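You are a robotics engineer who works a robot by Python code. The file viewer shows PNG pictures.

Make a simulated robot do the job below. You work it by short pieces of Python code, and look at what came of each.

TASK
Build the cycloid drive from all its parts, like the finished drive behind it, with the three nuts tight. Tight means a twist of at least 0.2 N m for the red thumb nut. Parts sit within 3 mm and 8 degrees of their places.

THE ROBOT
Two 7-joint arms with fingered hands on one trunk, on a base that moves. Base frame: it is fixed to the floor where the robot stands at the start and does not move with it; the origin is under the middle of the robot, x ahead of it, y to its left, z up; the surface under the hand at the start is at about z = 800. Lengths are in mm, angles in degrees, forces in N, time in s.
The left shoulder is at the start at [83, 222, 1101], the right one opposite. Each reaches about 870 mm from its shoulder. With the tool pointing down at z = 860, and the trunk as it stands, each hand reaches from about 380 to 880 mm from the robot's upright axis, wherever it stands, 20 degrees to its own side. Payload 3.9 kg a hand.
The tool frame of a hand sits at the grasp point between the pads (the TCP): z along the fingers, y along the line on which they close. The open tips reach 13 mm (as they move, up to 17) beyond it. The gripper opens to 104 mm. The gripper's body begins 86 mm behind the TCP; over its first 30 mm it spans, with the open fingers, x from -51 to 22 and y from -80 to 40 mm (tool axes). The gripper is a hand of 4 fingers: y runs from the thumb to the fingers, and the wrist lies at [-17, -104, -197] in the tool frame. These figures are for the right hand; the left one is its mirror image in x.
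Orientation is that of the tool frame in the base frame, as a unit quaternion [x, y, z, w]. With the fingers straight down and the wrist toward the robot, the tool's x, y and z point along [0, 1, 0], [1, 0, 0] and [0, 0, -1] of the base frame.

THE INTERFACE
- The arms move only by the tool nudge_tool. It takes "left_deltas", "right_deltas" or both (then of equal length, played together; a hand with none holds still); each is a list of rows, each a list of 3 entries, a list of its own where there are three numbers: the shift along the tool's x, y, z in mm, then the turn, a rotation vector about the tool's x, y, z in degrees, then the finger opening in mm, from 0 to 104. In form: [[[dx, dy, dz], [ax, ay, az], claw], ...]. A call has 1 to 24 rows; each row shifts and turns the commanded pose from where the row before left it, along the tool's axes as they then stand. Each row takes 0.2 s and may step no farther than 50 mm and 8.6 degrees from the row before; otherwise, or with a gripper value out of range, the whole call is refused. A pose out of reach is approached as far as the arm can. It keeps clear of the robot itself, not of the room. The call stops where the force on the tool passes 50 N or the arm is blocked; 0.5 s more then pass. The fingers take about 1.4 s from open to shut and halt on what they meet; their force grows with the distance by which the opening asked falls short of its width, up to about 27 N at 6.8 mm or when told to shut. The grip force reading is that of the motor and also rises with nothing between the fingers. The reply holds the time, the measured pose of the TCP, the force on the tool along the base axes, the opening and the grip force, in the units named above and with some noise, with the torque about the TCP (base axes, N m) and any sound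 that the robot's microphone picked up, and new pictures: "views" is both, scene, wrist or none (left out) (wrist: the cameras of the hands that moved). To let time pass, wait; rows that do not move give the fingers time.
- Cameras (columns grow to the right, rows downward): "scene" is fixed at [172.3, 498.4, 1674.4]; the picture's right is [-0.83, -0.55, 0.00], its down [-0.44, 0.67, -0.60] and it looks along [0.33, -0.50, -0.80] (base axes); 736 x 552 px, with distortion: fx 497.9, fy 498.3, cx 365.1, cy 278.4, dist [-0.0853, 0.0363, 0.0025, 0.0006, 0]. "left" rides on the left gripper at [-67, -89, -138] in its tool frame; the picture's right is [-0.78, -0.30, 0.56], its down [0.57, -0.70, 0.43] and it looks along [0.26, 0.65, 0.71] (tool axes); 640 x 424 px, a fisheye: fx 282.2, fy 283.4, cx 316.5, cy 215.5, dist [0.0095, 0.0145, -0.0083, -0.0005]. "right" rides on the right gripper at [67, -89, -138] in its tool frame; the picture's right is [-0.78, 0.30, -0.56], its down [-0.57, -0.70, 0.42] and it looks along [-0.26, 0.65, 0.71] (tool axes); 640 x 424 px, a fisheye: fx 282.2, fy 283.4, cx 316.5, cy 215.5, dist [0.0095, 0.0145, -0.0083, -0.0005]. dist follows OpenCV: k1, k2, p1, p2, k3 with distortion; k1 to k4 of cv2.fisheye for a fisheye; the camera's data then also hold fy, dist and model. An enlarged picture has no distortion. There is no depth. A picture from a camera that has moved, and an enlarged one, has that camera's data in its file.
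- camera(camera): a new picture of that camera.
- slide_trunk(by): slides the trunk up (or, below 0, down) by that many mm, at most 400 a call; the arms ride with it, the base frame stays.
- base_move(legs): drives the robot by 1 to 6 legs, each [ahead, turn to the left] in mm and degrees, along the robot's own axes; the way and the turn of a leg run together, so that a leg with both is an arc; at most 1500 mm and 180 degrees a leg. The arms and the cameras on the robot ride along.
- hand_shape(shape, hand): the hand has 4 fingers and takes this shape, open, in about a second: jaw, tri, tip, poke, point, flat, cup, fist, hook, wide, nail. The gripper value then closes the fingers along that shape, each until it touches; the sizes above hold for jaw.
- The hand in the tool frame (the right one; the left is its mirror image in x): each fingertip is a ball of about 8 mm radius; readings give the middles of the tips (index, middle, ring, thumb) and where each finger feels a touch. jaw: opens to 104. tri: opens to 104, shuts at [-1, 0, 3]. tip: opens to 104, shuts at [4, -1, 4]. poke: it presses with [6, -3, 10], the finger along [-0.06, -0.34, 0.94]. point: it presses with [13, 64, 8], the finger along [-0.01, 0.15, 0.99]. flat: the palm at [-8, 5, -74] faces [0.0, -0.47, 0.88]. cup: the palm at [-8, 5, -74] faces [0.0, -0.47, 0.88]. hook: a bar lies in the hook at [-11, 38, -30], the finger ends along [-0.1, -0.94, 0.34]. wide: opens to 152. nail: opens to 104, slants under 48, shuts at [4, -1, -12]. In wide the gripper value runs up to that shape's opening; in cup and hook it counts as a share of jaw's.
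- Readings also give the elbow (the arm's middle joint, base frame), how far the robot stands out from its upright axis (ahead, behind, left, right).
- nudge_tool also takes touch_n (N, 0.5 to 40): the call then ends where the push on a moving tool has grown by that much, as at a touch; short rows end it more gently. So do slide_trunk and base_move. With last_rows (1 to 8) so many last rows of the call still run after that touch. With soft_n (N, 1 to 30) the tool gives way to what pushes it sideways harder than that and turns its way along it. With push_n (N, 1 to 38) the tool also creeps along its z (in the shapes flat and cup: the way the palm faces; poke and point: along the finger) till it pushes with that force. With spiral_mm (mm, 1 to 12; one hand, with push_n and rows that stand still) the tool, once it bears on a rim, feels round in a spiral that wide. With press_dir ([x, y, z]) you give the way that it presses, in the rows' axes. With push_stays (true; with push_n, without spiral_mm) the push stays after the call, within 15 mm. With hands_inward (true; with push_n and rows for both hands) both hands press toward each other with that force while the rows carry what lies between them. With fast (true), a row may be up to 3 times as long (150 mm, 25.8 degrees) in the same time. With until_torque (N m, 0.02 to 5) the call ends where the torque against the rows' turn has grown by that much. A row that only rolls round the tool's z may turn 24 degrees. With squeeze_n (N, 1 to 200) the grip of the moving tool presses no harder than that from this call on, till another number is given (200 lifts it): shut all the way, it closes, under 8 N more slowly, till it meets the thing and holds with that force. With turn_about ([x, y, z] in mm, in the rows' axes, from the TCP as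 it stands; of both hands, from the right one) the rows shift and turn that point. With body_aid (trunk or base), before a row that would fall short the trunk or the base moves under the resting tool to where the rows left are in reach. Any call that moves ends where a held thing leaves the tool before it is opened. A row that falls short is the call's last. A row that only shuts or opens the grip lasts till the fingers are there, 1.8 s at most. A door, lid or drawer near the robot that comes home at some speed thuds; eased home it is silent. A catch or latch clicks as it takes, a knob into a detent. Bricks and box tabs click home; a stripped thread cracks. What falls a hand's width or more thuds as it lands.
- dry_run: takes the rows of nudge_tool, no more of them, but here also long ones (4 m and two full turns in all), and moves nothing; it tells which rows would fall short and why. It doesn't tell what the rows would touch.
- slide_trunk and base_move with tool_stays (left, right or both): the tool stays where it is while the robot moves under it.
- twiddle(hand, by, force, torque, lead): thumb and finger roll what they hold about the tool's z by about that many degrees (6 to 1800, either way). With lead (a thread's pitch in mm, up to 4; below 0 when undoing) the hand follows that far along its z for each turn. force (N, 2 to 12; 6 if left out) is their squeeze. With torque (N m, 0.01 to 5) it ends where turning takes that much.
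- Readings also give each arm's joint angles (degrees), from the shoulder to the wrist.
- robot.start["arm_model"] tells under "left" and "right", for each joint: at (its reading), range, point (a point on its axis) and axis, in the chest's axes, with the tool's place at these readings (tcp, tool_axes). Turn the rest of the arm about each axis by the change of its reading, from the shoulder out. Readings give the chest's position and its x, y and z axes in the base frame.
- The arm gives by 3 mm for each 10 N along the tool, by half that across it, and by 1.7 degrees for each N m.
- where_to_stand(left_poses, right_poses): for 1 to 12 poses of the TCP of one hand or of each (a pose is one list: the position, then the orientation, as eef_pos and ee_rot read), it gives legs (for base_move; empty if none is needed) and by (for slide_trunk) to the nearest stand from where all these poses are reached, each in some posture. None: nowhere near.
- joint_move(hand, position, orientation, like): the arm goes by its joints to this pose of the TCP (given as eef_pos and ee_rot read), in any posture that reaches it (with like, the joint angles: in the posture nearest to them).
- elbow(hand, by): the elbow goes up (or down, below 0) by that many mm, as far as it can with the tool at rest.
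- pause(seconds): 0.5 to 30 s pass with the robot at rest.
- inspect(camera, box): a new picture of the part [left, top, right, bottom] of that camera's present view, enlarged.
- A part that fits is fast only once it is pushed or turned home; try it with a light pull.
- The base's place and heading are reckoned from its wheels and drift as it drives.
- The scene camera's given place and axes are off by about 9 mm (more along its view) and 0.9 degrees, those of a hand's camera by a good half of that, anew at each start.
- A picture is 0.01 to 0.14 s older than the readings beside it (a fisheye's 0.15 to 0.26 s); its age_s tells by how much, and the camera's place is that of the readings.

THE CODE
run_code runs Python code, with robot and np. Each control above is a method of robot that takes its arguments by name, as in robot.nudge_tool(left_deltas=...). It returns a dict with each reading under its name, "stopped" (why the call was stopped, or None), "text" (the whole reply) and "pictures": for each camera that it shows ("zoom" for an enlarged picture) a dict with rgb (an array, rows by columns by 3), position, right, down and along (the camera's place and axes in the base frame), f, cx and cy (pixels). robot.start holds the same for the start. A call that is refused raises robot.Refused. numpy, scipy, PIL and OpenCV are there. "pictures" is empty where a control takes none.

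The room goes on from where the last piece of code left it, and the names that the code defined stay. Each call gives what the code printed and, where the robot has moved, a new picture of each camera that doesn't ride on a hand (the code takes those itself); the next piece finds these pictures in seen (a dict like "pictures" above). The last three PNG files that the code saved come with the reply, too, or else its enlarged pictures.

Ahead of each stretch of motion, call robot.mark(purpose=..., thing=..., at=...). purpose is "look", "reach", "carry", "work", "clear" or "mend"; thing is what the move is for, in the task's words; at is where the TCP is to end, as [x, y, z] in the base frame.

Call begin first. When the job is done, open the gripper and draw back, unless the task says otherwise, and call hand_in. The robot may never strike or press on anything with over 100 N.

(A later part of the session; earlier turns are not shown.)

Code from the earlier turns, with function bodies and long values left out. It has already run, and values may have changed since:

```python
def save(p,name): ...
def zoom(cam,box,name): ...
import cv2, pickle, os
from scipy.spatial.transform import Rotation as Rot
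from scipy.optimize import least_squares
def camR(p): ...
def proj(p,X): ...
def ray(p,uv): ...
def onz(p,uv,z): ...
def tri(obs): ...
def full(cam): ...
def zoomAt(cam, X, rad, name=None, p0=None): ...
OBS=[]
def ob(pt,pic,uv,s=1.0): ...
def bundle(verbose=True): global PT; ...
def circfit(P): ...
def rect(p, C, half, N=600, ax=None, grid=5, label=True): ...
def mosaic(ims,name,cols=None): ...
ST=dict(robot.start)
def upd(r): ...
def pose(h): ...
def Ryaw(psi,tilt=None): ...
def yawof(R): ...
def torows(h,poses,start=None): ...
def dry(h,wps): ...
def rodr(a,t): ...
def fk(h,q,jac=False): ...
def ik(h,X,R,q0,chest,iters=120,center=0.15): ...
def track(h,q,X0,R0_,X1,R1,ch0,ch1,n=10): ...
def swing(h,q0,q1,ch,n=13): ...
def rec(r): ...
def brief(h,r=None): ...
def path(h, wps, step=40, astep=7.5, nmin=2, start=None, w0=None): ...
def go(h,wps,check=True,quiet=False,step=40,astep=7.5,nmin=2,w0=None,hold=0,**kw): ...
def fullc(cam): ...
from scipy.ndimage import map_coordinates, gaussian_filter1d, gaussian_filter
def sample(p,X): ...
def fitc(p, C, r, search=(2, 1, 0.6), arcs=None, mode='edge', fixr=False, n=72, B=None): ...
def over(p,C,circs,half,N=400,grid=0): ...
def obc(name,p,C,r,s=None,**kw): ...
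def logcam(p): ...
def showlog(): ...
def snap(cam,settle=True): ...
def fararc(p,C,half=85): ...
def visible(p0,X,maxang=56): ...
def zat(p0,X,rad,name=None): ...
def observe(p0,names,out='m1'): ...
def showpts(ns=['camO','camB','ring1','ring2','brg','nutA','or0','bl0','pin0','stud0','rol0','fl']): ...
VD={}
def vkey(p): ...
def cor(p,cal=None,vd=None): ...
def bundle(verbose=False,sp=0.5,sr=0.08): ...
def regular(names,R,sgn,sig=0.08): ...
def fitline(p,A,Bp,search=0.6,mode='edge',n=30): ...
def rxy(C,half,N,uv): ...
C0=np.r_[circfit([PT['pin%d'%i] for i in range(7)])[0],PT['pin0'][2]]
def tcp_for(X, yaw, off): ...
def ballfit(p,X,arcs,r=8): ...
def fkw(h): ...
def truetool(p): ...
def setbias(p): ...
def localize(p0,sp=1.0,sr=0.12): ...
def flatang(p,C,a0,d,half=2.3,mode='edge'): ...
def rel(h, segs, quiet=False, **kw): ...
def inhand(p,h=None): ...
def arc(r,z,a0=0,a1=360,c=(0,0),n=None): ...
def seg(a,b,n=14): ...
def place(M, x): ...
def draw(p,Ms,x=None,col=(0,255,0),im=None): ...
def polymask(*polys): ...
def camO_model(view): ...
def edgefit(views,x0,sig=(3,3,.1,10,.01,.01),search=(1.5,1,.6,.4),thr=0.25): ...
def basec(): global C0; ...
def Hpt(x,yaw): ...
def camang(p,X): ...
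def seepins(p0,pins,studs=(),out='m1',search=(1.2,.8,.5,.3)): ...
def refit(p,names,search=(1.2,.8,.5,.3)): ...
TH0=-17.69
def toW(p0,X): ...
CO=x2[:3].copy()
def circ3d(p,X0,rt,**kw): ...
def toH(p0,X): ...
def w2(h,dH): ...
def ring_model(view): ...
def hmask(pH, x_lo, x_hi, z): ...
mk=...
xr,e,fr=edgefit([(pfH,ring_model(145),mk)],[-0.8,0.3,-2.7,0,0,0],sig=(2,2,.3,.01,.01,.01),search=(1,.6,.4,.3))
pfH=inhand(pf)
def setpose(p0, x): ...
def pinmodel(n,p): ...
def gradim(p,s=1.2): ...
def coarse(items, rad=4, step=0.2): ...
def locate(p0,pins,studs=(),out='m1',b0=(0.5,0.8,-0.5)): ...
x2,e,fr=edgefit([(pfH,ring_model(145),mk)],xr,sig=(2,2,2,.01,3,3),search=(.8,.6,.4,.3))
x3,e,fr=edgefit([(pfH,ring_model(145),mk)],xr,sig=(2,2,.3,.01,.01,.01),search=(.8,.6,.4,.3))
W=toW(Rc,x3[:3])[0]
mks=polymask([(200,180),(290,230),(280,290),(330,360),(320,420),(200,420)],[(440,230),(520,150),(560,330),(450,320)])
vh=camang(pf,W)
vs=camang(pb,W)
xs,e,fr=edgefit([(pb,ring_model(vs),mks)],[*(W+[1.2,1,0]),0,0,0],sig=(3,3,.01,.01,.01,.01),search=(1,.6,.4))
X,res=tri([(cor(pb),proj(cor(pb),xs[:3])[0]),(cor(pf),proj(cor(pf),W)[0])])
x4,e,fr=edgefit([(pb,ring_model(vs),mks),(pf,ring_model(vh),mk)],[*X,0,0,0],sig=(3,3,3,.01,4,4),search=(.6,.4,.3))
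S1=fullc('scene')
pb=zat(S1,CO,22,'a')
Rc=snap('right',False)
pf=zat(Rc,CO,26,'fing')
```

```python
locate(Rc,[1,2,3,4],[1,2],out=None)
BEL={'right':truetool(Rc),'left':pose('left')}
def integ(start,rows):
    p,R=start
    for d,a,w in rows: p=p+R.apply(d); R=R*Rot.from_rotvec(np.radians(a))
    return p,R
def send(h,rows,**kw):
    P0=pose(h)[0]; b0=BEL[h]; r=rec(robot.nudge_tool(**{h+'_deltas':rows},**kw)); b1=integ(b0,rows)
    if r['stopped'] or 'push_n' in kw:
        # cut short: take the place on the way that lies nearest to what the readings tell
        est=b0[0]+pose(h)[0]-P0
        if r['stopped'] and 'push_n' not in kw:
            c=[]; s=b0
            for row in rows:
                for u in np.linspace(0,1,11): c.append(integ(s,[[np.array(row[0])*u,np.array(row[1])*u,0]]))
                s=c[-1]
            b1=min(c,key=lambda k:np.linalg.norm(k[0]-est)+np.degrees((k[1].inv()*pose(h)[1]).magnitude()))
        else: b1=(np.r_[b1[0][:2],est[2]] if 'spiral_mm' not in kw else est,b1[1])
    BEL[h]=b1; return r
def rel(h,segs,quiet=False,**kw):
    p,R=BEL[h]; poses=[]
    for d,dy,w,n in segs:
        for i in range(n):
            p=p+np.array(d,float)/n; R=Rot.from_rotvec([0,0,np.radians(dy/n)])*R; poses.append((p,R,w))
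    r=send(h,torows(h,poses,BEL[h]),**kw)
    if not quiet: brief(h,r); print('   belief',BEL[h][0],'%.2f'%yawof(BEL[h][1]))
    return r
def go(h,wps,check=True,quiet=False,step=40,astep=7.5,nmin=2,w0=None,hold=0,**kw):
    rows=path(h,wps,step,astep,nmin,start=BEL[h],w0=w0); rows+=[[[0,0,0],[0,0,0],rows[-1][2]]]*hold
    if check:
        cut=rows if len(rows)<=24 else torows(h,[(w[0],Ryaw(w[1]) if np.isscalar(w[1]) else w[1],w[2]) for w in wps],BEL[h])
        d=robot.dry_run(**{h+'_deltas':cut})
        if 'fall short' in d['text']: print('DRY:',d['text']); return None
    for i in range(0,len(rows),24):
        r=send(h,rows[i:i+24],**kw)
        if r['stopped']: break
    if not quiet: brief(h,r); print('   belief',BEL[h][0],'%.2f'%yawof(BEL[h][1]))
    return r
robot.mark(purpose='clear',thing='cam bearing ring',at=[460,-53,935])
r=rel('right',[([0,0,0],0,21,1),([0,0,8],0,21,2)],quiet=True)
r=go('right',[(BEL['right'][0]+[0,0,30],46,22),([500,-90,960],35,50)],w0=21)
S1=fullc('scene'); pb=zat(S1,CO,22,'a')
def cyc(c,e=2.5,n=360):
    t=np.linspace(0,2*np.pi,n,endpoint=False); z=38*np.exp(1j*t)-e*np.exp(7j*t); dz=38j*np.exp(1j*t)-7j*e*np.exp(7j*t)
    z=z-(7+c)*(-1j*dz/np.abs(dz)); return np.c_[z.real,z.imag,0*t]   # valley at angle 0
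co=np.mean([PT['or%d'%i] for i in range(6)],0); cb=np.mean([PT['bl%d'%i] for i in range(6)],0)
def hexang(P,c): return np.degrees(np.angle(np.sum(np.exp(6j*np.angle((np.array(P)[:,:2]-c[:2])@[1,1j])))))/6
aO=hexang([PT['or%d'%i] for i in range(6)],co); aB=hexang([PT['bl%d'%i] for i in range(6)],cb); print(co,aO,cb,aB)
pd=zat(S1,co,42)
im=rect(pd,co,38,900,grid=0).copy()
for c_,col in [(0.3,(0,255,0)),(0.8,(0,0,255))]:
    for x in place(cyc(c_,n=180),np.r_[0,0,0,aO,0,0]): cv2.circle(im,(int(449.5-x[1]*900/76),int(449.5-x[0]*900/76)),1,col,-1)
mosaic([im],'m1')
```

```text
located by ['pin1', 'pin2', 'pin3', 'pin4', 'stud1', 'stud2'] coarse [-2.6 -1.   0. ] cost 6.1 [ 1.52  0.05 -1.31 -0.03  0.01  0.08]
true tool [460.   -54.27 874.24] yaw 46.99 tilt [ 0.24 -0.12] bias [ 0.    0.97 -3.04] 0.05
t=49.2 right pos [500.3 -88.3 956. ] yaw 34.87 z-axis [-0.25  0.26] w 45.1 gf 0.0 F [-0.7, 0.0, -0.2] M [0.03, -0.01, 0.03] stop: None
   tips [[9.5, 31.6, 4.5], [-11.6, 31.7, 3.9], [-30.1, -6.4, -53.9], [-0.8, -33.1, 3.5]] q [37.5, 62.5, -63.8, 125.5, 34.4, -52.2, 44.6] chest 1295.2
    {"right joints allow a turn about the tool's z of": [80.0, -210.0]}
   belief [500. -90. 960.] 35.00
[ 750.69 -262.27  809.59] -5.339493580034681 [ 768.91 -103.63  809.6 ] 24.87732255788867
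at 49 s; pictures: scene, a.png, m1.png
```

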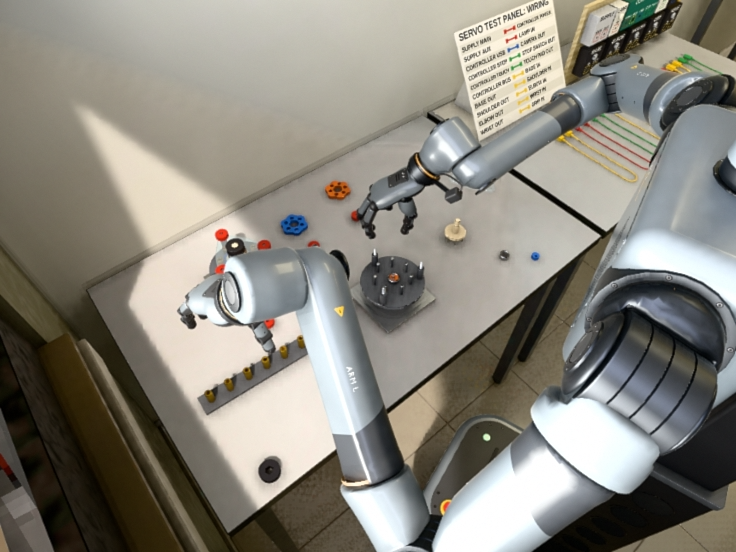

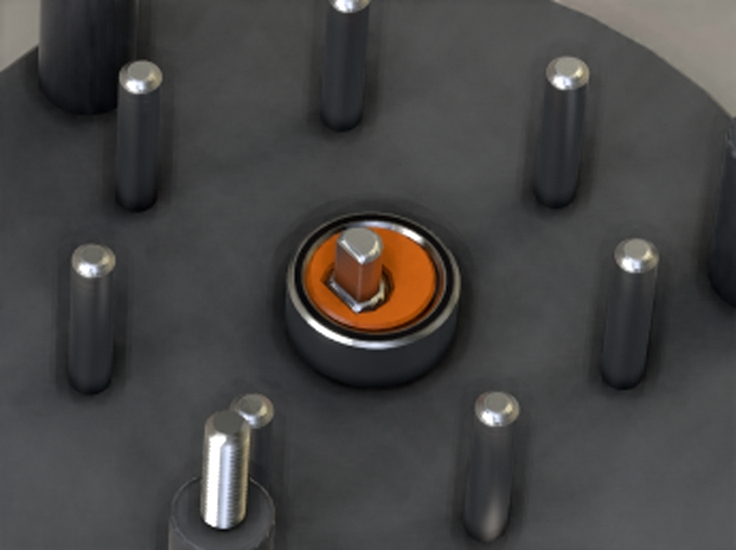

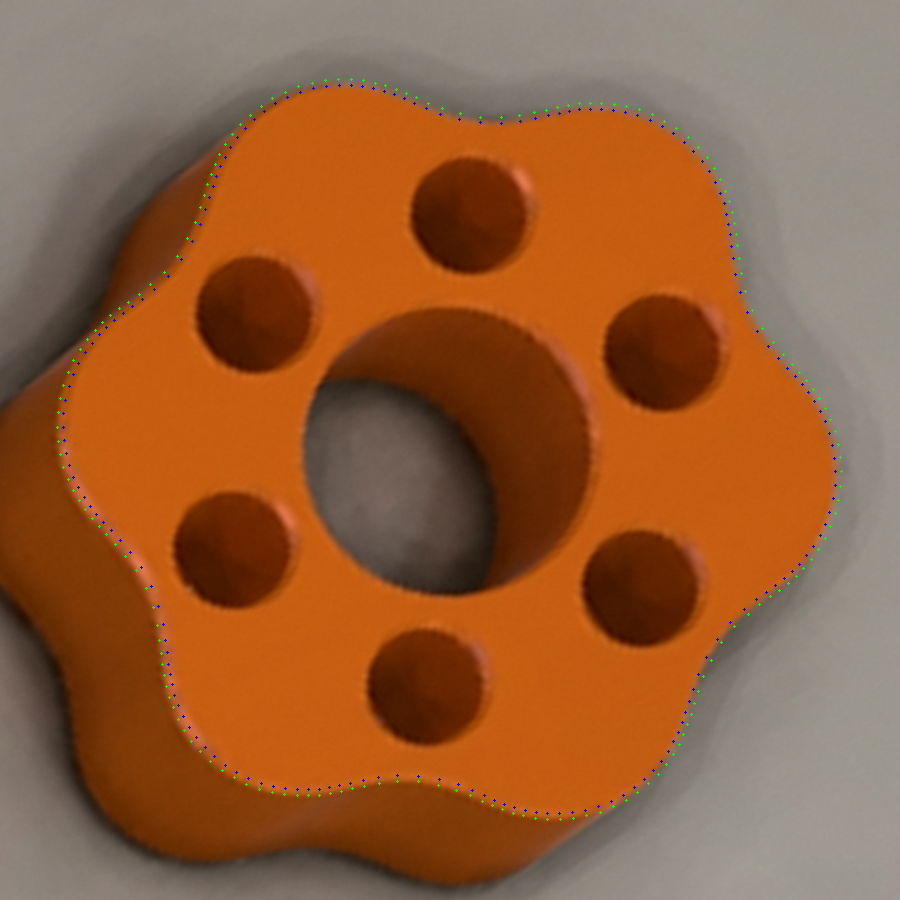

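```python
pinsA=np.radians(TH0-90+np.arange(7)*360/7); PIN=38*np.exp(1j*pinsA); POST=58*np.exp(1j*np.radians(TH0+np.arange(3)*120))
def segd(p,a,b):
    t=np.clip(((p-a)*np.conj(b-a)).real/abs(b-a)**2,0,1); return np.abs(p-(a+t*(b-a)))
def pinches(valley,ecc):
    zc=2.5*np.exp(1j*np.radians(ecc)); pr=lambda c:(cyc(c,n=360)@[1,1j,0])*np.exp(1j*np.radians(valley))
    S=pr(.45); I=pr(.45-6.2); T=pr(.45-7.3); N=(I-S)/np.abs(I-S); out=[]
    for i in range(360):
        for dj in range(140,221):
            j=(i+dj)%360; u=(I[i]-T[j]); L=abs(u); u/=L
            f1=np.degrees(np.angle(N[i]/u)); f2=np.degrees(np.angle(-N[j]/u))
            if max(abs(f1),abs(f2))>14: continue
            lever=(I[i]*np.conj(u)).imag; a,b=I[i]+zc,T[j]+zc
            cl=min(segd(PIN,a,a+9*u).min()-3-8.3,segd(PIN,b,b-7*u).min()-3-9.3,segd(POST,a,a+16*u).min()-7-8.5,segd(POST,b,b-12*u).min()-7-10)
            if cl>0: out.append((np.degrees(np.angle(u)),lever,f1,f2,cl,L,np.degrees(np.angle(I[i])),np.degrees(np.angle(T[j]))))
    return np.array(out)
for nm,v,e in [('orange',TH0-90,TH0-90),('blue',TH0-60,TH0+90)]:
    o=pinches(v,e); o=o[(o[:,0]>-50)&(o[:,0]<110)]; print(nm,'(yaw, lever, f1, f2, clearance, span, index at, thumb at)')
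    for lv in [3,4,5,6,7,8,10,12]:
        s=o[(np.abs(o[:,1])<lv)&(o[:,4]>0.8)]
        if len(s): k=np.argmin(np.maximum(np.abs(s[:,2]),np.abs(s[:,3]))-0.5*s[:,4]); print(lv,s[k].round(1))
```

```text
orange (yaw, lever, f1, f2, clearance, span, index at, thumb at)
7 [ 81.6  -6.9   1.9  -2.    0.9  72.7  70.1 -88.3]
8 [ 82.3  -7.3   1.2   0.    1.8  72.7  70.1 -87.1]
10 [ 82.3  -7.3   1.2   0.    1.8  72.7  70.1 -87.1]
12 [ 12.3  10.5  -0.5   0.5   1.8  73.9  28.5 176.6]
blue (yaw, lever, f1, f2, clearance, span, index at, thumb at)
3 [-43.8   1.8  10.4  -1.    1.   79.2 -41.1 133.7]
4 [-43.8   1.8  10.4  -1.    1.   79.2 -41.1 133.7]
5 [-43.8   1.8  10.4  -1.    1.   79.2 -41.1 133.7]
6 [-43.8   1.8  10.4  -1.    1.   79.2 -41.1 133.7]
7 [-43.8   1.8  10.4  -1.    1.   79.2 -41.1 133.7]
8 [-43.8   1.8  10.4  -1.    1.   79.2 -41.1 133.7]
10 [-43.8   1.8  10.4  -1.    1.   79.2 -41.1 133.7]
12 [109.7  10.8   8.3   6.1   1.4  73.3 125.8 -87. ]
at 49 s; pictures: none, as the robot has not moved
```

```python
BEL['right']=(BEL['right'][0]-[0,0,2],BEL['right'][1])
robot.mark(purpose='reach',thing='orange disc',at=[750,-269,830])
r=rec(robot.hand_shape(shape='tip',hand='right')); brief('right',r)
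rotO=(TH0-90)-aO; rotO=(rotO%60)+60; print('disc turn',rotO)
pin_yaw=82.3-rotO
yw=pin_yaw-4
tgt=np.r_[co[:2]-Hpt([0,7.3,0],pin_yaw)[:2]-Hpt([0,5,0],yw)[:2],832]
print(yw,tgt)
r=go('right',[([680,-215,905],10,80),(tgt,yw,70)],w0=100)
```

```text
t=50.1 right pos [500.4 -88.3 955.8] yaw 34.97 z-axis [-0.3   0.16] w 98.1 gf 0.0 F [-0.4, -0.5, 0.8] M [0.0, -0.02, 0.0] stop: None
   tips [[11.8, 58.1, 3.5], [-10.5, -3.0, -41.2], [-30.1, -6.4, -53.9], [-0.1, -59.7, 0.9]] q [37.5, 62.5, -63.8, 125.4, 34.4, -52.2, 44.6] chest 1295.2
disc turn 77.64949358003469
0.6505064199653106 [ 751.34 -274.55  832.  ]
t=52.6 right pos [ 751.8 -274.1  828.5] yaw 0.65 z-axis [-0.33  0.32] w 71.9 gf 1.3 F [-0.3, 0.3, -0.5] M [0.0, 0.07, -0.06] stop: None
   tips [[11.1, 40.2, 5.1], [-11.0, -4.3, -47.2], [-29.9, -7.2, -54.8], [-0.3, -42.2, 3.1]] q [52.3, 30.6, -64.2, 40.5, 52.3, -31.5, 31.1] chest 1295.4
    {"right joints allow a turn about the tool's z of": [40.0, 0.0]}
   belief [ 751.34 -274.55  832.  ] 0.65
at 53 s; pictures: scene
```

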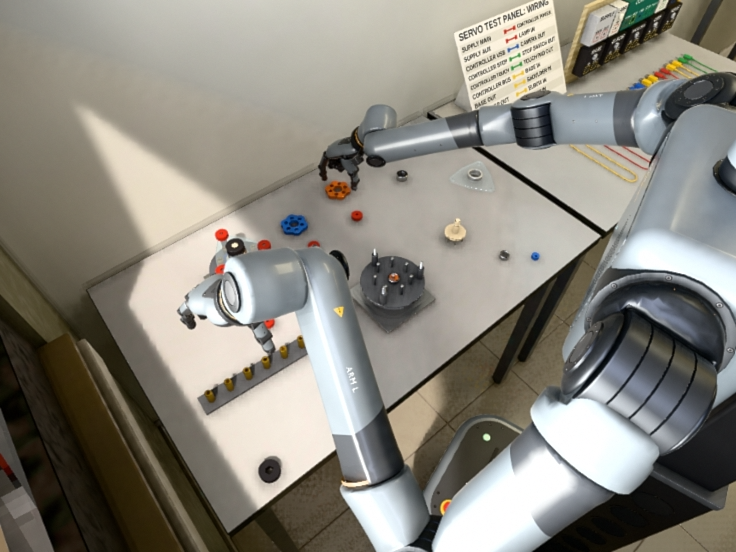

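```python
Rd=snap('right'); brief('right'); save(Rd,'r.png'); setpose(Rd,BEL['right'][0])
pf=zat(Rd,co+[0,0,5],52,'fing')
def disc_model(view,blue=False):
    P=cyc(0.85,n=240); h0=30 if blue else 0
    M=[P,arc(12.6,0,n=90)]+[arc(5.3,0,c=(20*np.cos(np.radians(h0+60*k)),20*np.sin(np.radians(h0+60*k))),n=36) for k in range(6)]
    return M
def colmask(p,col):
    im=p['rgb'].astype(int); r_,g_,b_=im[...,0],im[...,1],im[...,2]
    m={'orange':(r_>1.4*g_)&(g_>1.5*b_)&(r_>70),'blue':(b_>1.8*r_)&(b_>60),'red':(r_>2.3*g_)&(r_>60),'brass':(r_>1.8*b_)&(g_>1.5*b_)&(r_>50)&(r_<1.6*g_)}[col]
    m=cv2.dilate(m.astype(np.uint8),np.ones((5,5),np.uint8))
    return lambda uv:map_coordinates(m,[uv[:,1],uv[:,0]],order=0)>0
M=disc_model(0); d=coarse([(pf,place(np.vstack(M),np.r_[co,aO,0,0]))]); print(d)
xd,e,fr=edgefit([(pf,M,colmask(pf,'orange'))],np.r_[co+d,aO,0,0],sig=(3,3,3,3,.01,.01),search=(1,.6,.4)); print(xd,e,fr)
print('in hand',toH(Rd,xd[:3]),xd[3]-yawof(truetool(Rd)[1]))
im=draw(pf,M,xd); x,R=truetool(Rd)
for i in (0,3):
    u=proj(cor(pf),x+R.apply(ST['right_fingertips'][i]))[0]; cv2.circle(im,tuple(u.round().astype(int).tolist()),3,(255,0,0),-1)
mosaic([im],'m1')
```

```text
t=53.1 right pos [ 752.3 -273.8  828.6] yaw 0.65 z-axis [-0.24  0.24] w 73.5 gf 0.1 F [0.4, 0.2, 0.4] M [-0.01, 0.02, -0.02] stop: None
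   tips [[10.6, 41.7, 4.6], [-11.4, -4.6, -45.5], [-30.6, -6.9, -54.1], [0.3, -42.8, 2.5]] q [52.3, 30.5, -64.3, 40.4, 52.1, -31.5, 31.2] chest 1295.4
[2.4 0.6 0. ]
[ 751.26 -260.79  812.15   -5.51    0.     -0.  ] 0.084 0.67
in hand [  0.11  13.68 -19.91] -6.085528327970758
at 53 s; pictures: scene, r.png, fing.png, m1.png
```

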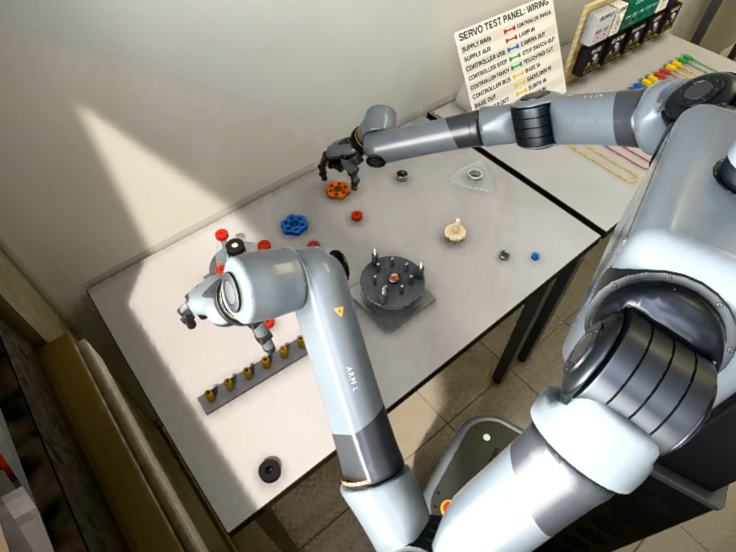

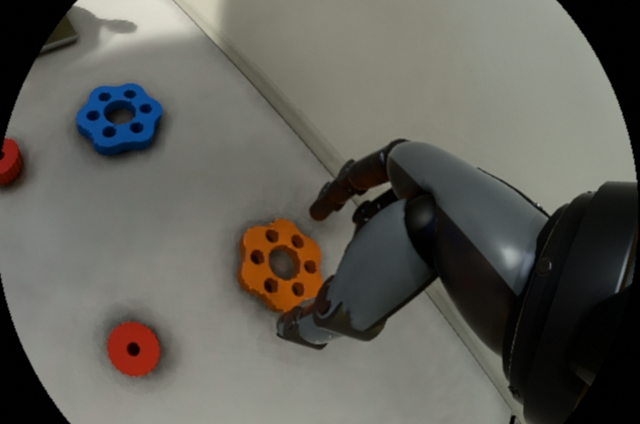

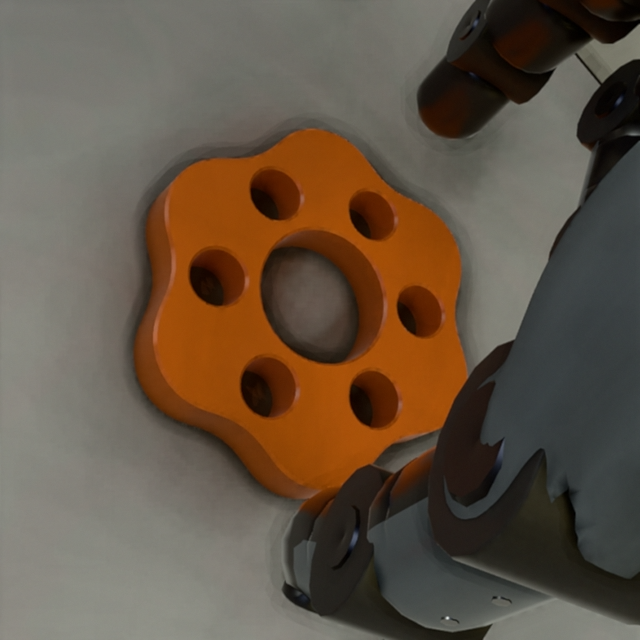

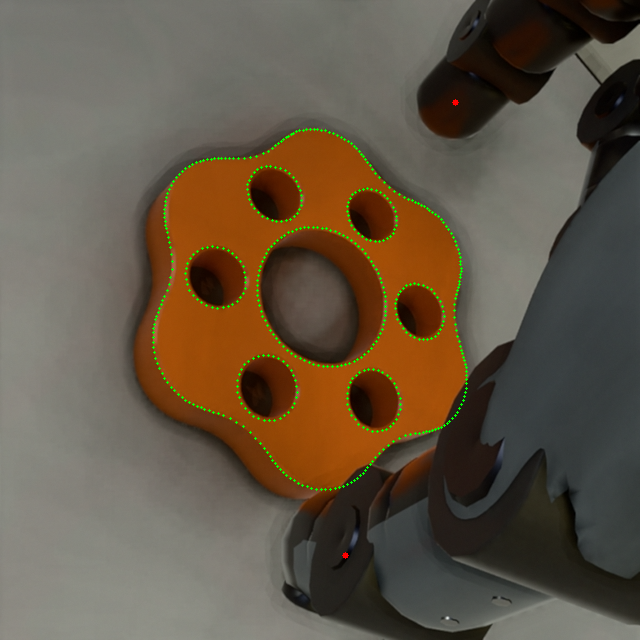

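```python
def align(p0,Xw,yaw_w,XH,yaw_H):
    # shift and turn of the hand that bring the thing (world pose) to the given pose in the hand
    x,R=truetool(p0); ynew=yaw_w-yaw_H; dy=(ynew-yawof(R)+180)%360-180
    return np.array(Xw)-Hpt(XH,ynew)-x,dy
d,dy=align(Rd,xd[:3],xd[3],[1.4,12.8,-6],-2.8); print(d,dy)
BEL['right']=(truetool(Rd)[0]-(xd[:3]-co),truetool(Rd)[1])
robot.mark(purpose='reach',thing='orange disc',at=[750,-275,813])
r=rel('right',[(d,dy,68,3),([0,0,-7],0,68,7)],touch_n=2.0)
r=rel('right',[([0,0,0],0,68,1),([0,0,0],0,0,4)],push_n=3,squeeze_n=8)
Re=snap('right',False); pf=zat(Re,truetool(Re)[0]+w2('right',[1,11,-4]),48,'fing'); pfH=inhand(pf)
xh,e,fr=edgefit([(pfH,M,colmask(pf,'orange'))],[1.4,12.8,-3.5,-2.8,0,0],sig=(3,3,3,3,3,3),search=(2,1.5,1,.6,.4)); print(xh,e,fr)
mosaic([draw(pfH,M,xh)],'fing')
```

```text
[ -2.09   1.04 -13.85] -3.285528327970752
t=55.6 right pos [ 750.3 -272.4  812.7] yaw -2.75 z-axis [0.08 0.08] w 64.2 gf 4.9 F [-0.3, -0.4, 1.5] M [-0.01, -0.07, 0.02] stop: stopped in row 10 (right hand): the force on the tool changed by as much as was asked; the commanded pose now lies on the row's line, as far along as the tool got
   tips [[10.1, 37.5, 4.8], [-11.1, -2.7, -48.0], [-29.5, -7.0, -56.7], [0.0, -38.4, 2.5]] q [52.0, 27.0, -64.7, 35.5, 47.7, -30.0, 36.8] chest 1295.4
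    {'right_touch': [[14.3, 39.9, 13.0], None, None, None], "right joints allow a turn about the tool's z of": [30.0, 0.0], 'stopped in row 10 (right hand)': "the force on the tool changed by as much as was asked; the commanded pose now lies on the row's line, as far along as the tool got"}
   belief [ 748.69 -274.99  813.59] -2.71
t=57.1 right pos [ 749.9 -272.8  812.3] yaw -2.75 z-axis [ 0.32 -0.01] w 54.3 gf 7.6 F [0.4, -0.8, 3.8] M [0.04, -0.13, -0.04] stop: None
   tips [[10.6, 33.2, 4.1], [-10.5, -2.0, -57.2], [-28.6, -3.3, -63.7], [-1.0, -36.4, 3.2]] q [52.0, 26.8, -64.7, 35.0, 47.9, -29.6, 36.5] chest 1295.8
    {'left_mean force': [0.0, -0.06, 0.15], 'right_mean force': [0.16, 0.17, 2.44], 'right_touch': [[10.2, 30.9, 6.7], None, None, [-0.4, -30.4, 3.2]], "right joints allow a turn about the tool's z of": [30.0, 0.0]}
   belief [ 748.69 -274.99  813.19] -2.71
[ 1.22 11.21 -3.12 -0.64 -0.75  0.41] 0.119 0.6
at 57 s; pictures: scene, fing.png
```

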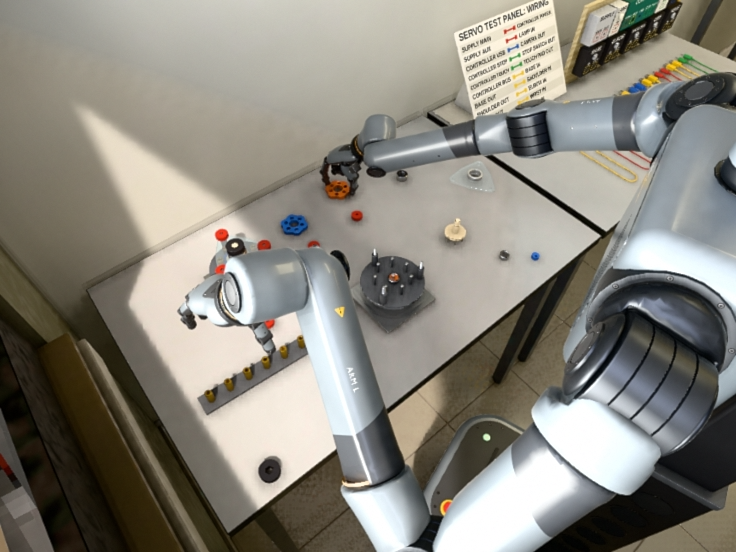

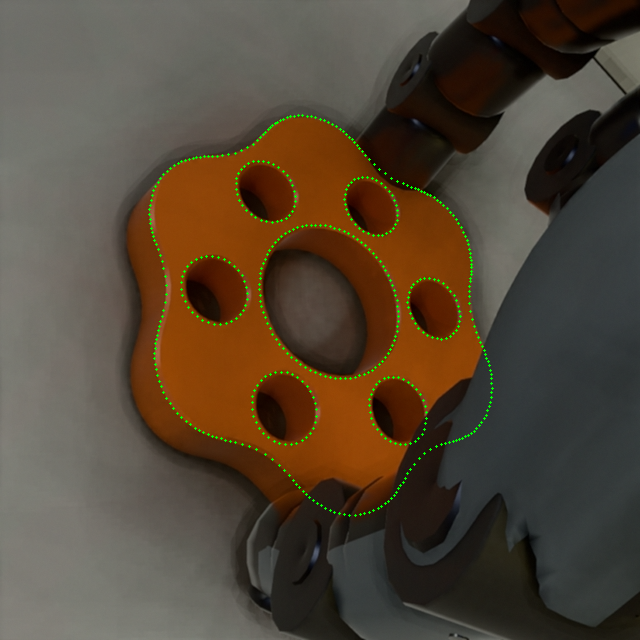

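```python
yw=TH0+90-xh[3]+1.0
tgt=CO-Hpt(xh[:3],yw); tgt[2]=905
robot.mark(purpose='carry',thing='orange disc',at=tgt.tolist())
P_=BEL['right'][0]
r=go('right',[(P_+[-3,2,28],-2,0),([640,-190,915],20,0),([510,-85,942],62,0),([tgt[0]+1,tgt[1]-1,928],yw,0),(tgt,yw,0)],step=45)
Rf=snap('right'); save(Rf,'r.png')
pf=zat(Rf,BEL['right'][0]+w2('right',[1,11,-4]),48,'fing'); pfH=inhand(pf)
xh2,e,fr=edgefit([(pfH,M,colmask(pf,'orange'))],xh,sig=(3,3,3,3,6,6),search=(2,1.5,1,.6,.4)); print(xh2,e,fr)
mosaic([draw(pfH,M,xh2)],'fing')
S1=fullc('scene'); pb=zat(S1,CO+[0,0,25],50,'a')
```

```text
t=60.6 right pos [472.6 -53.8 902.5] yaw 74.02 z-axis [-0.02 -0.11] w 54.3 gf 8.4 F [0.1, 0.0, 0.1] M [-0.02, -0.02, 0.0] stop: None
   tips [[10.6, 33.2, 4.1], [-10.5, -2.0, -57.2], [-28.6, -3.3, -63.7], [-0.4, -36.2, 3.2]] q [45.8, 58.7, -72.4, 116.7, 66.5, -39.2, -8.0] chest 1295.4
    {'right_touch': [[9.7, 28.7, 4.2], None, None, [0.1, -29.4, 3.0]], "right joints allow a turn about the tool's z of": [140.0, -180.0]}
   belief [471.97 -59.2  905.  ] 73.95
[ 2.19 11.07 -4.38 -0.83 -0.96  0.27] 0.044 0.83
at 61 s; pictures: scene, r.png, fing.png, a.png
```

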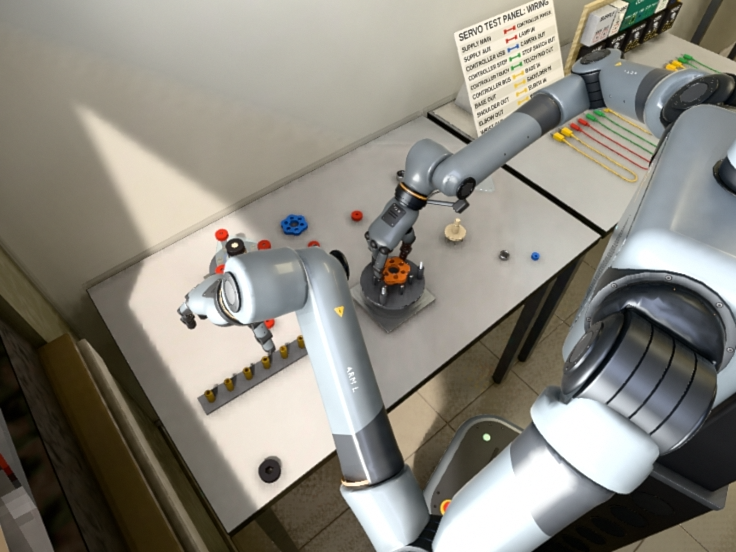

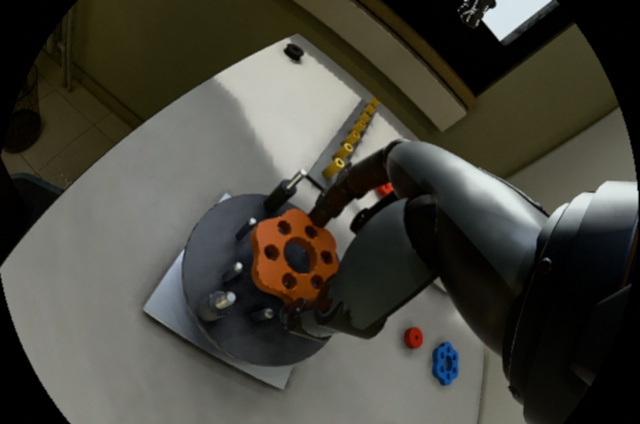

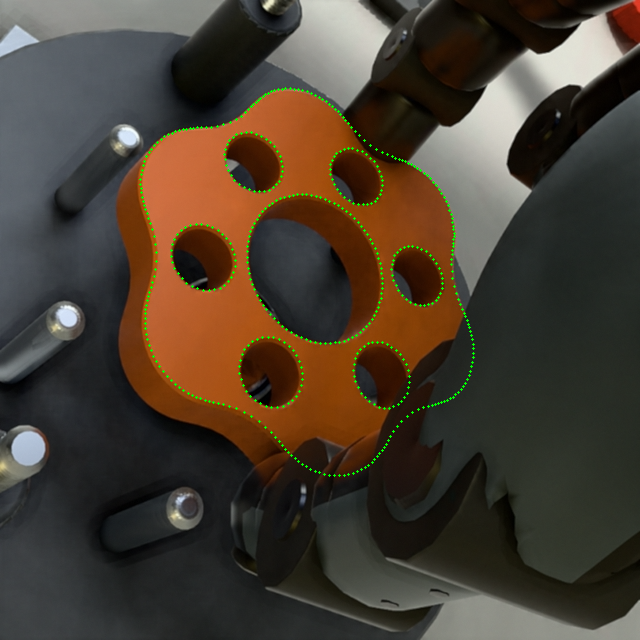

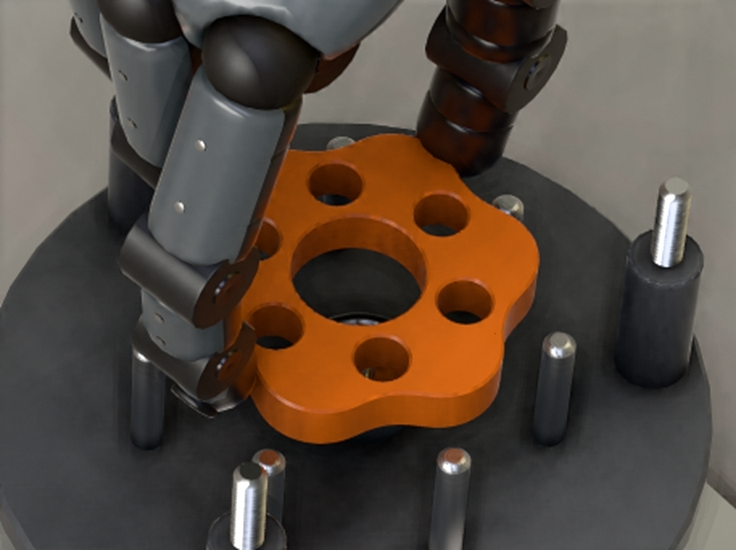

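```python
def locate2(p0,pins,studs=(),out='m1'):
    h=p0['cam']; mid=(BEL[h][0]+pose(h)[0]-[.5,.8,-1])/2
    locate(p0,pins,studs,out,b0=pose(h)[0]-mid); print('   belief was',BEL[h][0],'%.2f'%yawof(BEL[h][1]),'reading',pose(h)[0]); BEL[h]=truetool(p0)
locate2(Rf,[1,2,3],[1,2])
W=toW(Rf,xh2[:3])[0]; ya=xh2[3]+yawof(BEL['right'][1])
xw,e,fr=edgefit([(pf,M,colmask(pf,'orange')),(pb,M,colmask(pb,'orange'))],[*W,ya,0,0],sig=(3,3,3,3,3,3),search=(2,1.5,1,.6,.4)); print(W,xw,e,fr,'minus ring',xw[:3]-CO,'in hand',toH(Rf,xw[:3]))
im=draw(pb,M,xw); x,R=BEL['right']
for i in (0,3):
    t=x+R.apply(ST['right_fingertips'][i])+np.r_[(CO-xw[:3])[:2],0]; print('tip',i,'to pins',np.sort(np.abs(PIN-(t-C0)[:2]@[1,1j]))[:2])
mosaic([im],'a')
```

```text
located by ['pin1', 'pin2', 'pin3', 'stud1', 'stud2'] coarse [ 1.  -0.4  0. ] cost 3.5 [0.2  2.14 0.06 0.   0.02 0.05]
true tool [471.09 -56.38 902.77] yaw 73.91 tilt [ 0.   -0.13] bias [ 1.01  2.18 -0.57] -0.01
   belief was [471.97 -59.2  905.  ] 73.95 reading [472.1 -54.2 902.2]
[461.06 -51.22 898.38] [460.79 -51.4  898.76  72.9   -1.1   -1.31] 0.081 0.75 minus ring [-0.74  3.53 30.66] in hand [ 1.94 11.28 -4.  ]
tip 0 to pins [16.91 17.79]
tip 3 to pins [12.66 23.88]
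at 61 s; pictures: m1.png, a.png
```

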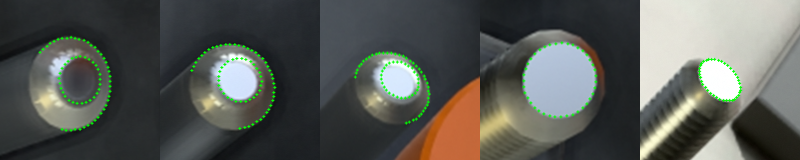

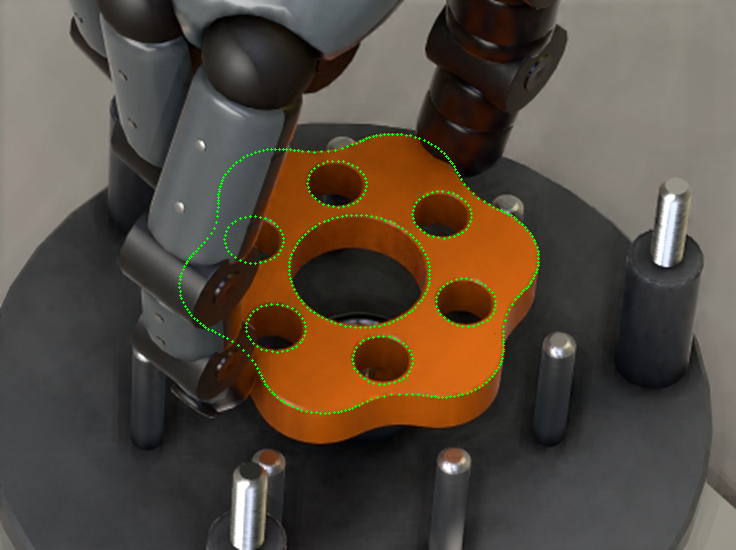

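```python
robot.mark(purpose='carry',thing='orange disc',at=[472,-59,872])
r=rel('right',[([0.5,-3.35,-1],-0.3,0,2),([0,0,-17],0,0,4)],touch_n=2.5)
Rg=snap('right'); locate2(Rg,[1,2,3],[1,2],out=None)
pf=zat(Rg,BEL['right'][0]+w2('right',[1,11,-4]),48); S1=fullc('scene'); pb=zat(S1,CO+[0,0,12],45)
W=toW(Rg,[1.94,11.28,-4])[0]
xw,e,fr=edgefit([(pf,M,colmask(pf,'orange')),(pb,M,colmask(pb,'orange'))],[*W,72.6,-1,-1],sig=(3,3,3,3,3,3),search=(1.5,1,.6,.4)); print(W,xw,e,fr,'minus ring',xw[:3]-CO,'in hand',toH(Rg,xw[:3]))
mosaic([draw(pb,M,xw),pf['rgb']],'a')
```

```text
t=62.7 right pos [472.8 -59.  883.3] yaw 73.45 z-axis [-0.15 -0.21] w 54.3 gf 7.8 F [0.2, 0.1, -0.9] M [0.01, 0.01, 0.02] stop: None
   tips [[10.6, 33.2, 4.1], [-10.5, -2.0, -57.2], [-28.6, -3.3, -63.7], [-0.4, -36.2, 3.2]] q [44.3, 57.9, -73.2, 114.7, 65.4, -37.7, -8.8] chest 1295.4
    {'right_touch': [[9.5, 29.2, 4.0], None, None, [-0.5, -29.0, 3.2]], "right joints allow a turn about the tool's z of": [140.0, -180.0]}
   belief [471.59 -59.74 884.77] 73.61
located by ['pin1', 'pin2', 'pin3', 'stud1', 'stud2'] coarse [-0.6  1.4  0. ] cost 4.1 [ 0.53  1.84  0.59  0.   -0.03 -0.07]
true tool [472.33 -61.33 885.31] yaw 73.38 tilt [-0.06 -0.13] bias [ 0.57  2.43 -1.81] 0.06
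   belief was [471.59 -59.74 884.77] 73.61 reading [472.9 -58.9 883.5]
[462.07 -56.26 881.31] [462.07 -56.34 881.43  72.46  -1.13  -1.6 ] 0.084 0.74 minus ring [ 0.54 -1.4  13.33] in hand [ 1.86 11.26 -3.88]
at 63 s; pictures: scene, a.png
```

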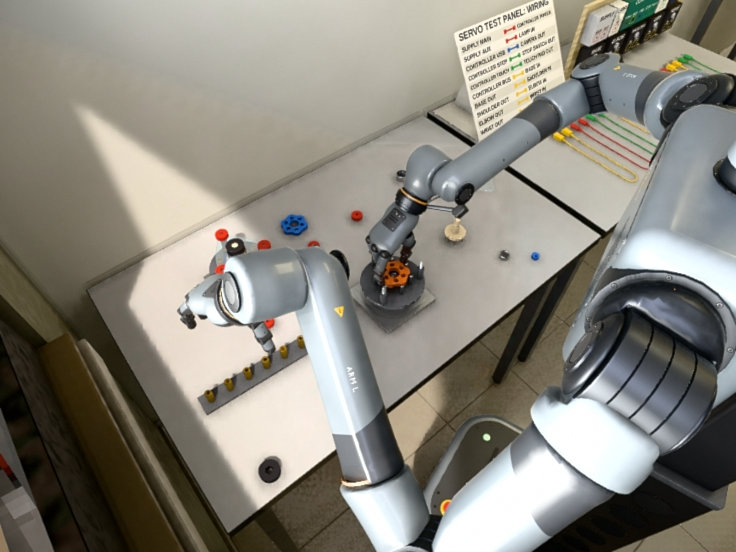

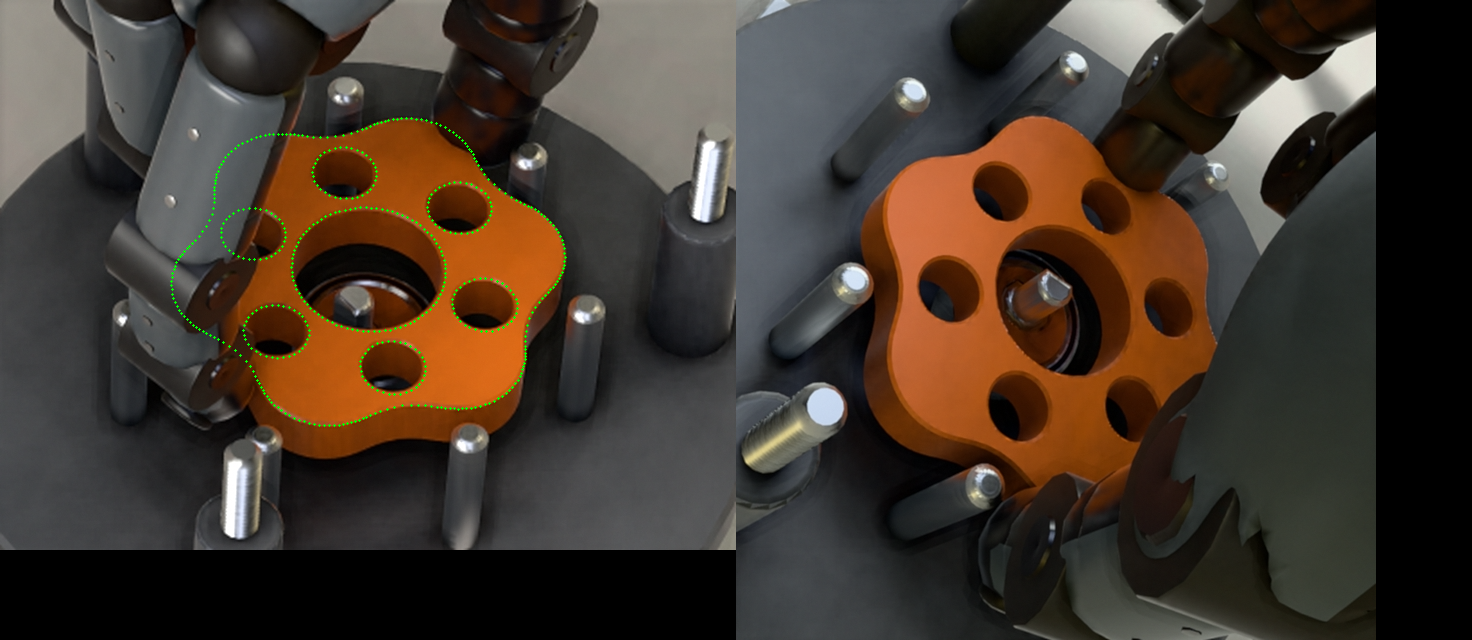

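```python
robot.mark(purpose='carry',thing='orange disc',at=[472,-59,872])
r=rel('right',[([-0.7,1.4,-1],0,0,2),([0,0,-13.5],0,0,7)],touch_n=2.5)
Rg=snap('right'); locate2(Rg,[1,2,3],[1,2],out=None)
pf=zat(Rg,BEL['right'][0]+w2('right',[1,11,-4]),48); S1=fullc('scene'); pb=zat(S1,CO+[0,0,2],45)
W=toW(Rg,[1.94,11.28,-4])[0]
xw,e,fr=edgefit([(pf,M,colmask(pf,'orange')),(pb,M,colmask(pb,'orange'))],[*W,72.6,0,0],sig=(3,3,3,3,3,3),search=(1.5,1,.6,.4)); print(W,xw,e,fr,'minus ring',xw[:3]-CO,'in hand',toH(Rg,xw[:3]))
mosaic([draw(pb,M,xw),pf['rgb']],'a')
```

```text
t=65.8 right pos [472.2 -56.8 871.8] yaw 73.45 z-axis [-0.13 -0.1 ] w 54.3 gf 8.4 F [0.2, -0.5, 1.6] M [0.04, 0.02, -0.01] stop: stopped in row 9 (right hand): the force on the tool changed by as much as was asked; the commanded pose now lies on the row's line, as far along as the tool got
   tips [[10.6, 33.2, 4.1], [-10.5, -2.0, -57.2], [-28.6, -3.3, -63.7], [-0.4, -36.2, 3.2]] q [43.5, 56.4, -73.8, 112.9, 64.4, -36.8, -9.3] chest 1295.4
    {'right_touch': [[10.4, 29.8, 4.7], None, None, [-0.4, -29.2, 2.9]], "right joints allow a turn about the tool's z of": [140.0, -180.0], 'stopped in row 9 (right hand)': "the force on the tool changed by as much as was asked; the commanded pose now lies on the row's line, as far along as the tool got"}
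   belief [471.63 -59.93 873.7 ] 73.38
located by ['pin1', 'pin2', 'pin3', 'stud1', 'stud2'] coarse [0.  1.4 0. ] cost 4.7 [ 0.18  0.42  0.26  0.01 -0.04  0.13]
true tool [472.1  -59.46 872.64] yaw 73.42 tilt [ 0.08 -0.24] bias [ 0.2   2.66 -0.84] 0.02
   belief was [471.63 -59.93 873.7 ] 73.38 reading [472.3 -56.8 871.8]
[461.85 -54.4  868.6 ] [461.88 -54.43 868.56  72.57  -0.83  -1.16] 0.079 0.74 minus ring [0.35 0.51 0.46] in hand [ 1.92 11.24 -4.04]
at 66 s; pictures: scene, a.png
```

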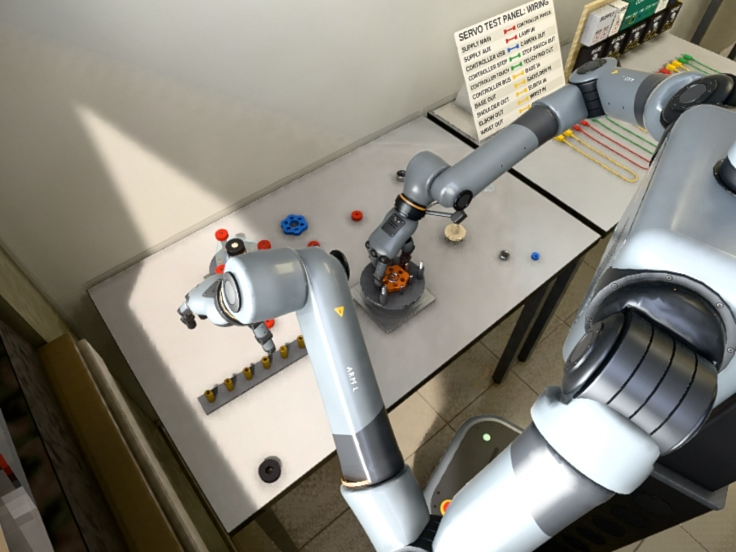

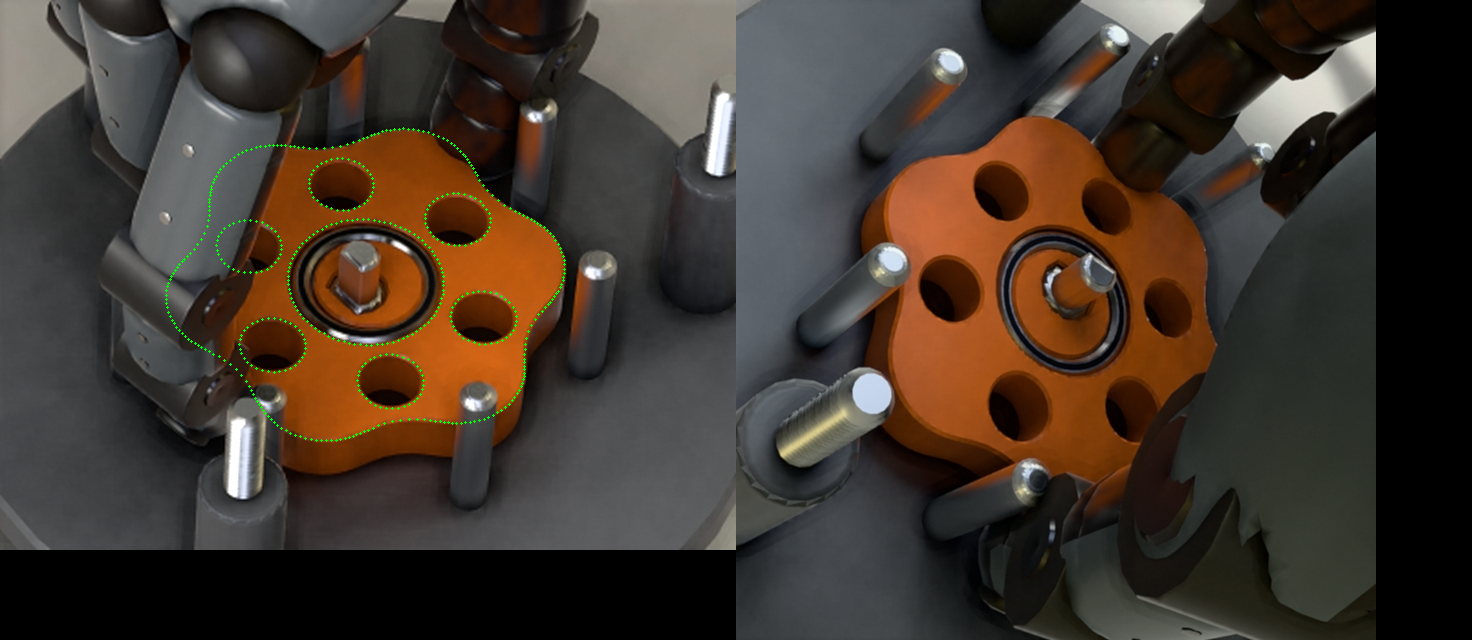

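```python
robot.mark(purpose='clear',thing='orange disc',at=[440,-110,950])
r=rel('right',[([0,0,0],0,63,1),([0,0,8],0,63,2)],quiet=True)
r=go('right',[(BEL['right'][0]+[0,0,35],73,63),([445,-120,955],55,66)],w0=63)
S1=fullc('scene'); pb=zat(S1,CO+[0,0,2],45)
xw,e,fr=edgefit([(pb,M,colmask(pb,'orange'))],[*CO,72.6,0,0],sig=(3,3,.05,3,.01,.01),search=(1,.6,.4)); print(xw,e,fr)
pc=zat(S1,PT['camB'],16); print(fitc(pc,PT['camB'],8.9,arcs=fararc(pc,PT['camB'])),PT['camB'])
mosaic([draw(pb,M,xw),rect(pc,PT['camB'],11,550,grid=1)],'a')
for py in [-80,-66,-50]:
    print(py,robot.dry_run(right_deltas=torows('right',[([380,-220,930],Ryaw(5),40),([290,-310,870],Ryaw(py+20),40),([239,-331,830],Ryaw(py),40),([239,-331,812],Ryaw(py),40),([245,-329,840],Ryaw(py),40),([330,-260,905],Ryaw(py+35),40),([440,-110,945],Ryaw(py+110),40),([462,-52,880],Ryaw(py+126),40)],BEL['right']))['text'][:400])
```

```text
t=69.6 right pos [ 445.4 -117.6  954.2] yaw 55.20 z-axis [0.03 0.11] w 67.8 gf 0.0 F [-0.4, -0.2, -0.2] M [0.01, 0.01, -0.02] stop: None
   tips [[10.3, 39.7, 3.6], [-10.8, -3.7, -46.1], [-29.7, -7.1, -54.1], [0.0, -41.8, 3.1]] q [34.5, 75.4, -63.5, 133.4, 50.3, -39.7, 18.4] chest 1295.4
    {"right joints allow a turn about the tool's z of": [100.0, -210.0]}
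   belief [ 445. -120.  955.] 55.00
[462.07 -54.85 868.1   72.55  -0.    -0.  ] 0.1 0.62
(array([ 238.77, -331.05,  809.58]), np.float64(8.97751390779692), 0.005242909769365131) [ 238.76 -331.09  809.58]
-80 every row is in reach
right fingertips at the last pose, as now bent (base frame): [[483.0, -15.0, 875.0], [467.0, -61.0, 925.0], [479.0, -76.0, 933.0], [433.0, -81.0, 876.0]]
-66 every row is in reach
right fingertips at the last pose, as now bent (base frame): [[473.0, -11.0, 875.0], [470.0, -60.0, 925.0], [485.0, -72.0, 933.0], [441.0, -87.0, 876.0]]
-50 every row is in reach
right fingertips at the last pose, as now bent (base frame): [[462.0, -9.0, 875.0], [472.0, -57.0, 925.0], [490.0, -64.0, 933.0], [452.0, -91.0, 876.0]]
at 70 s; pictures: scene, a.png
```

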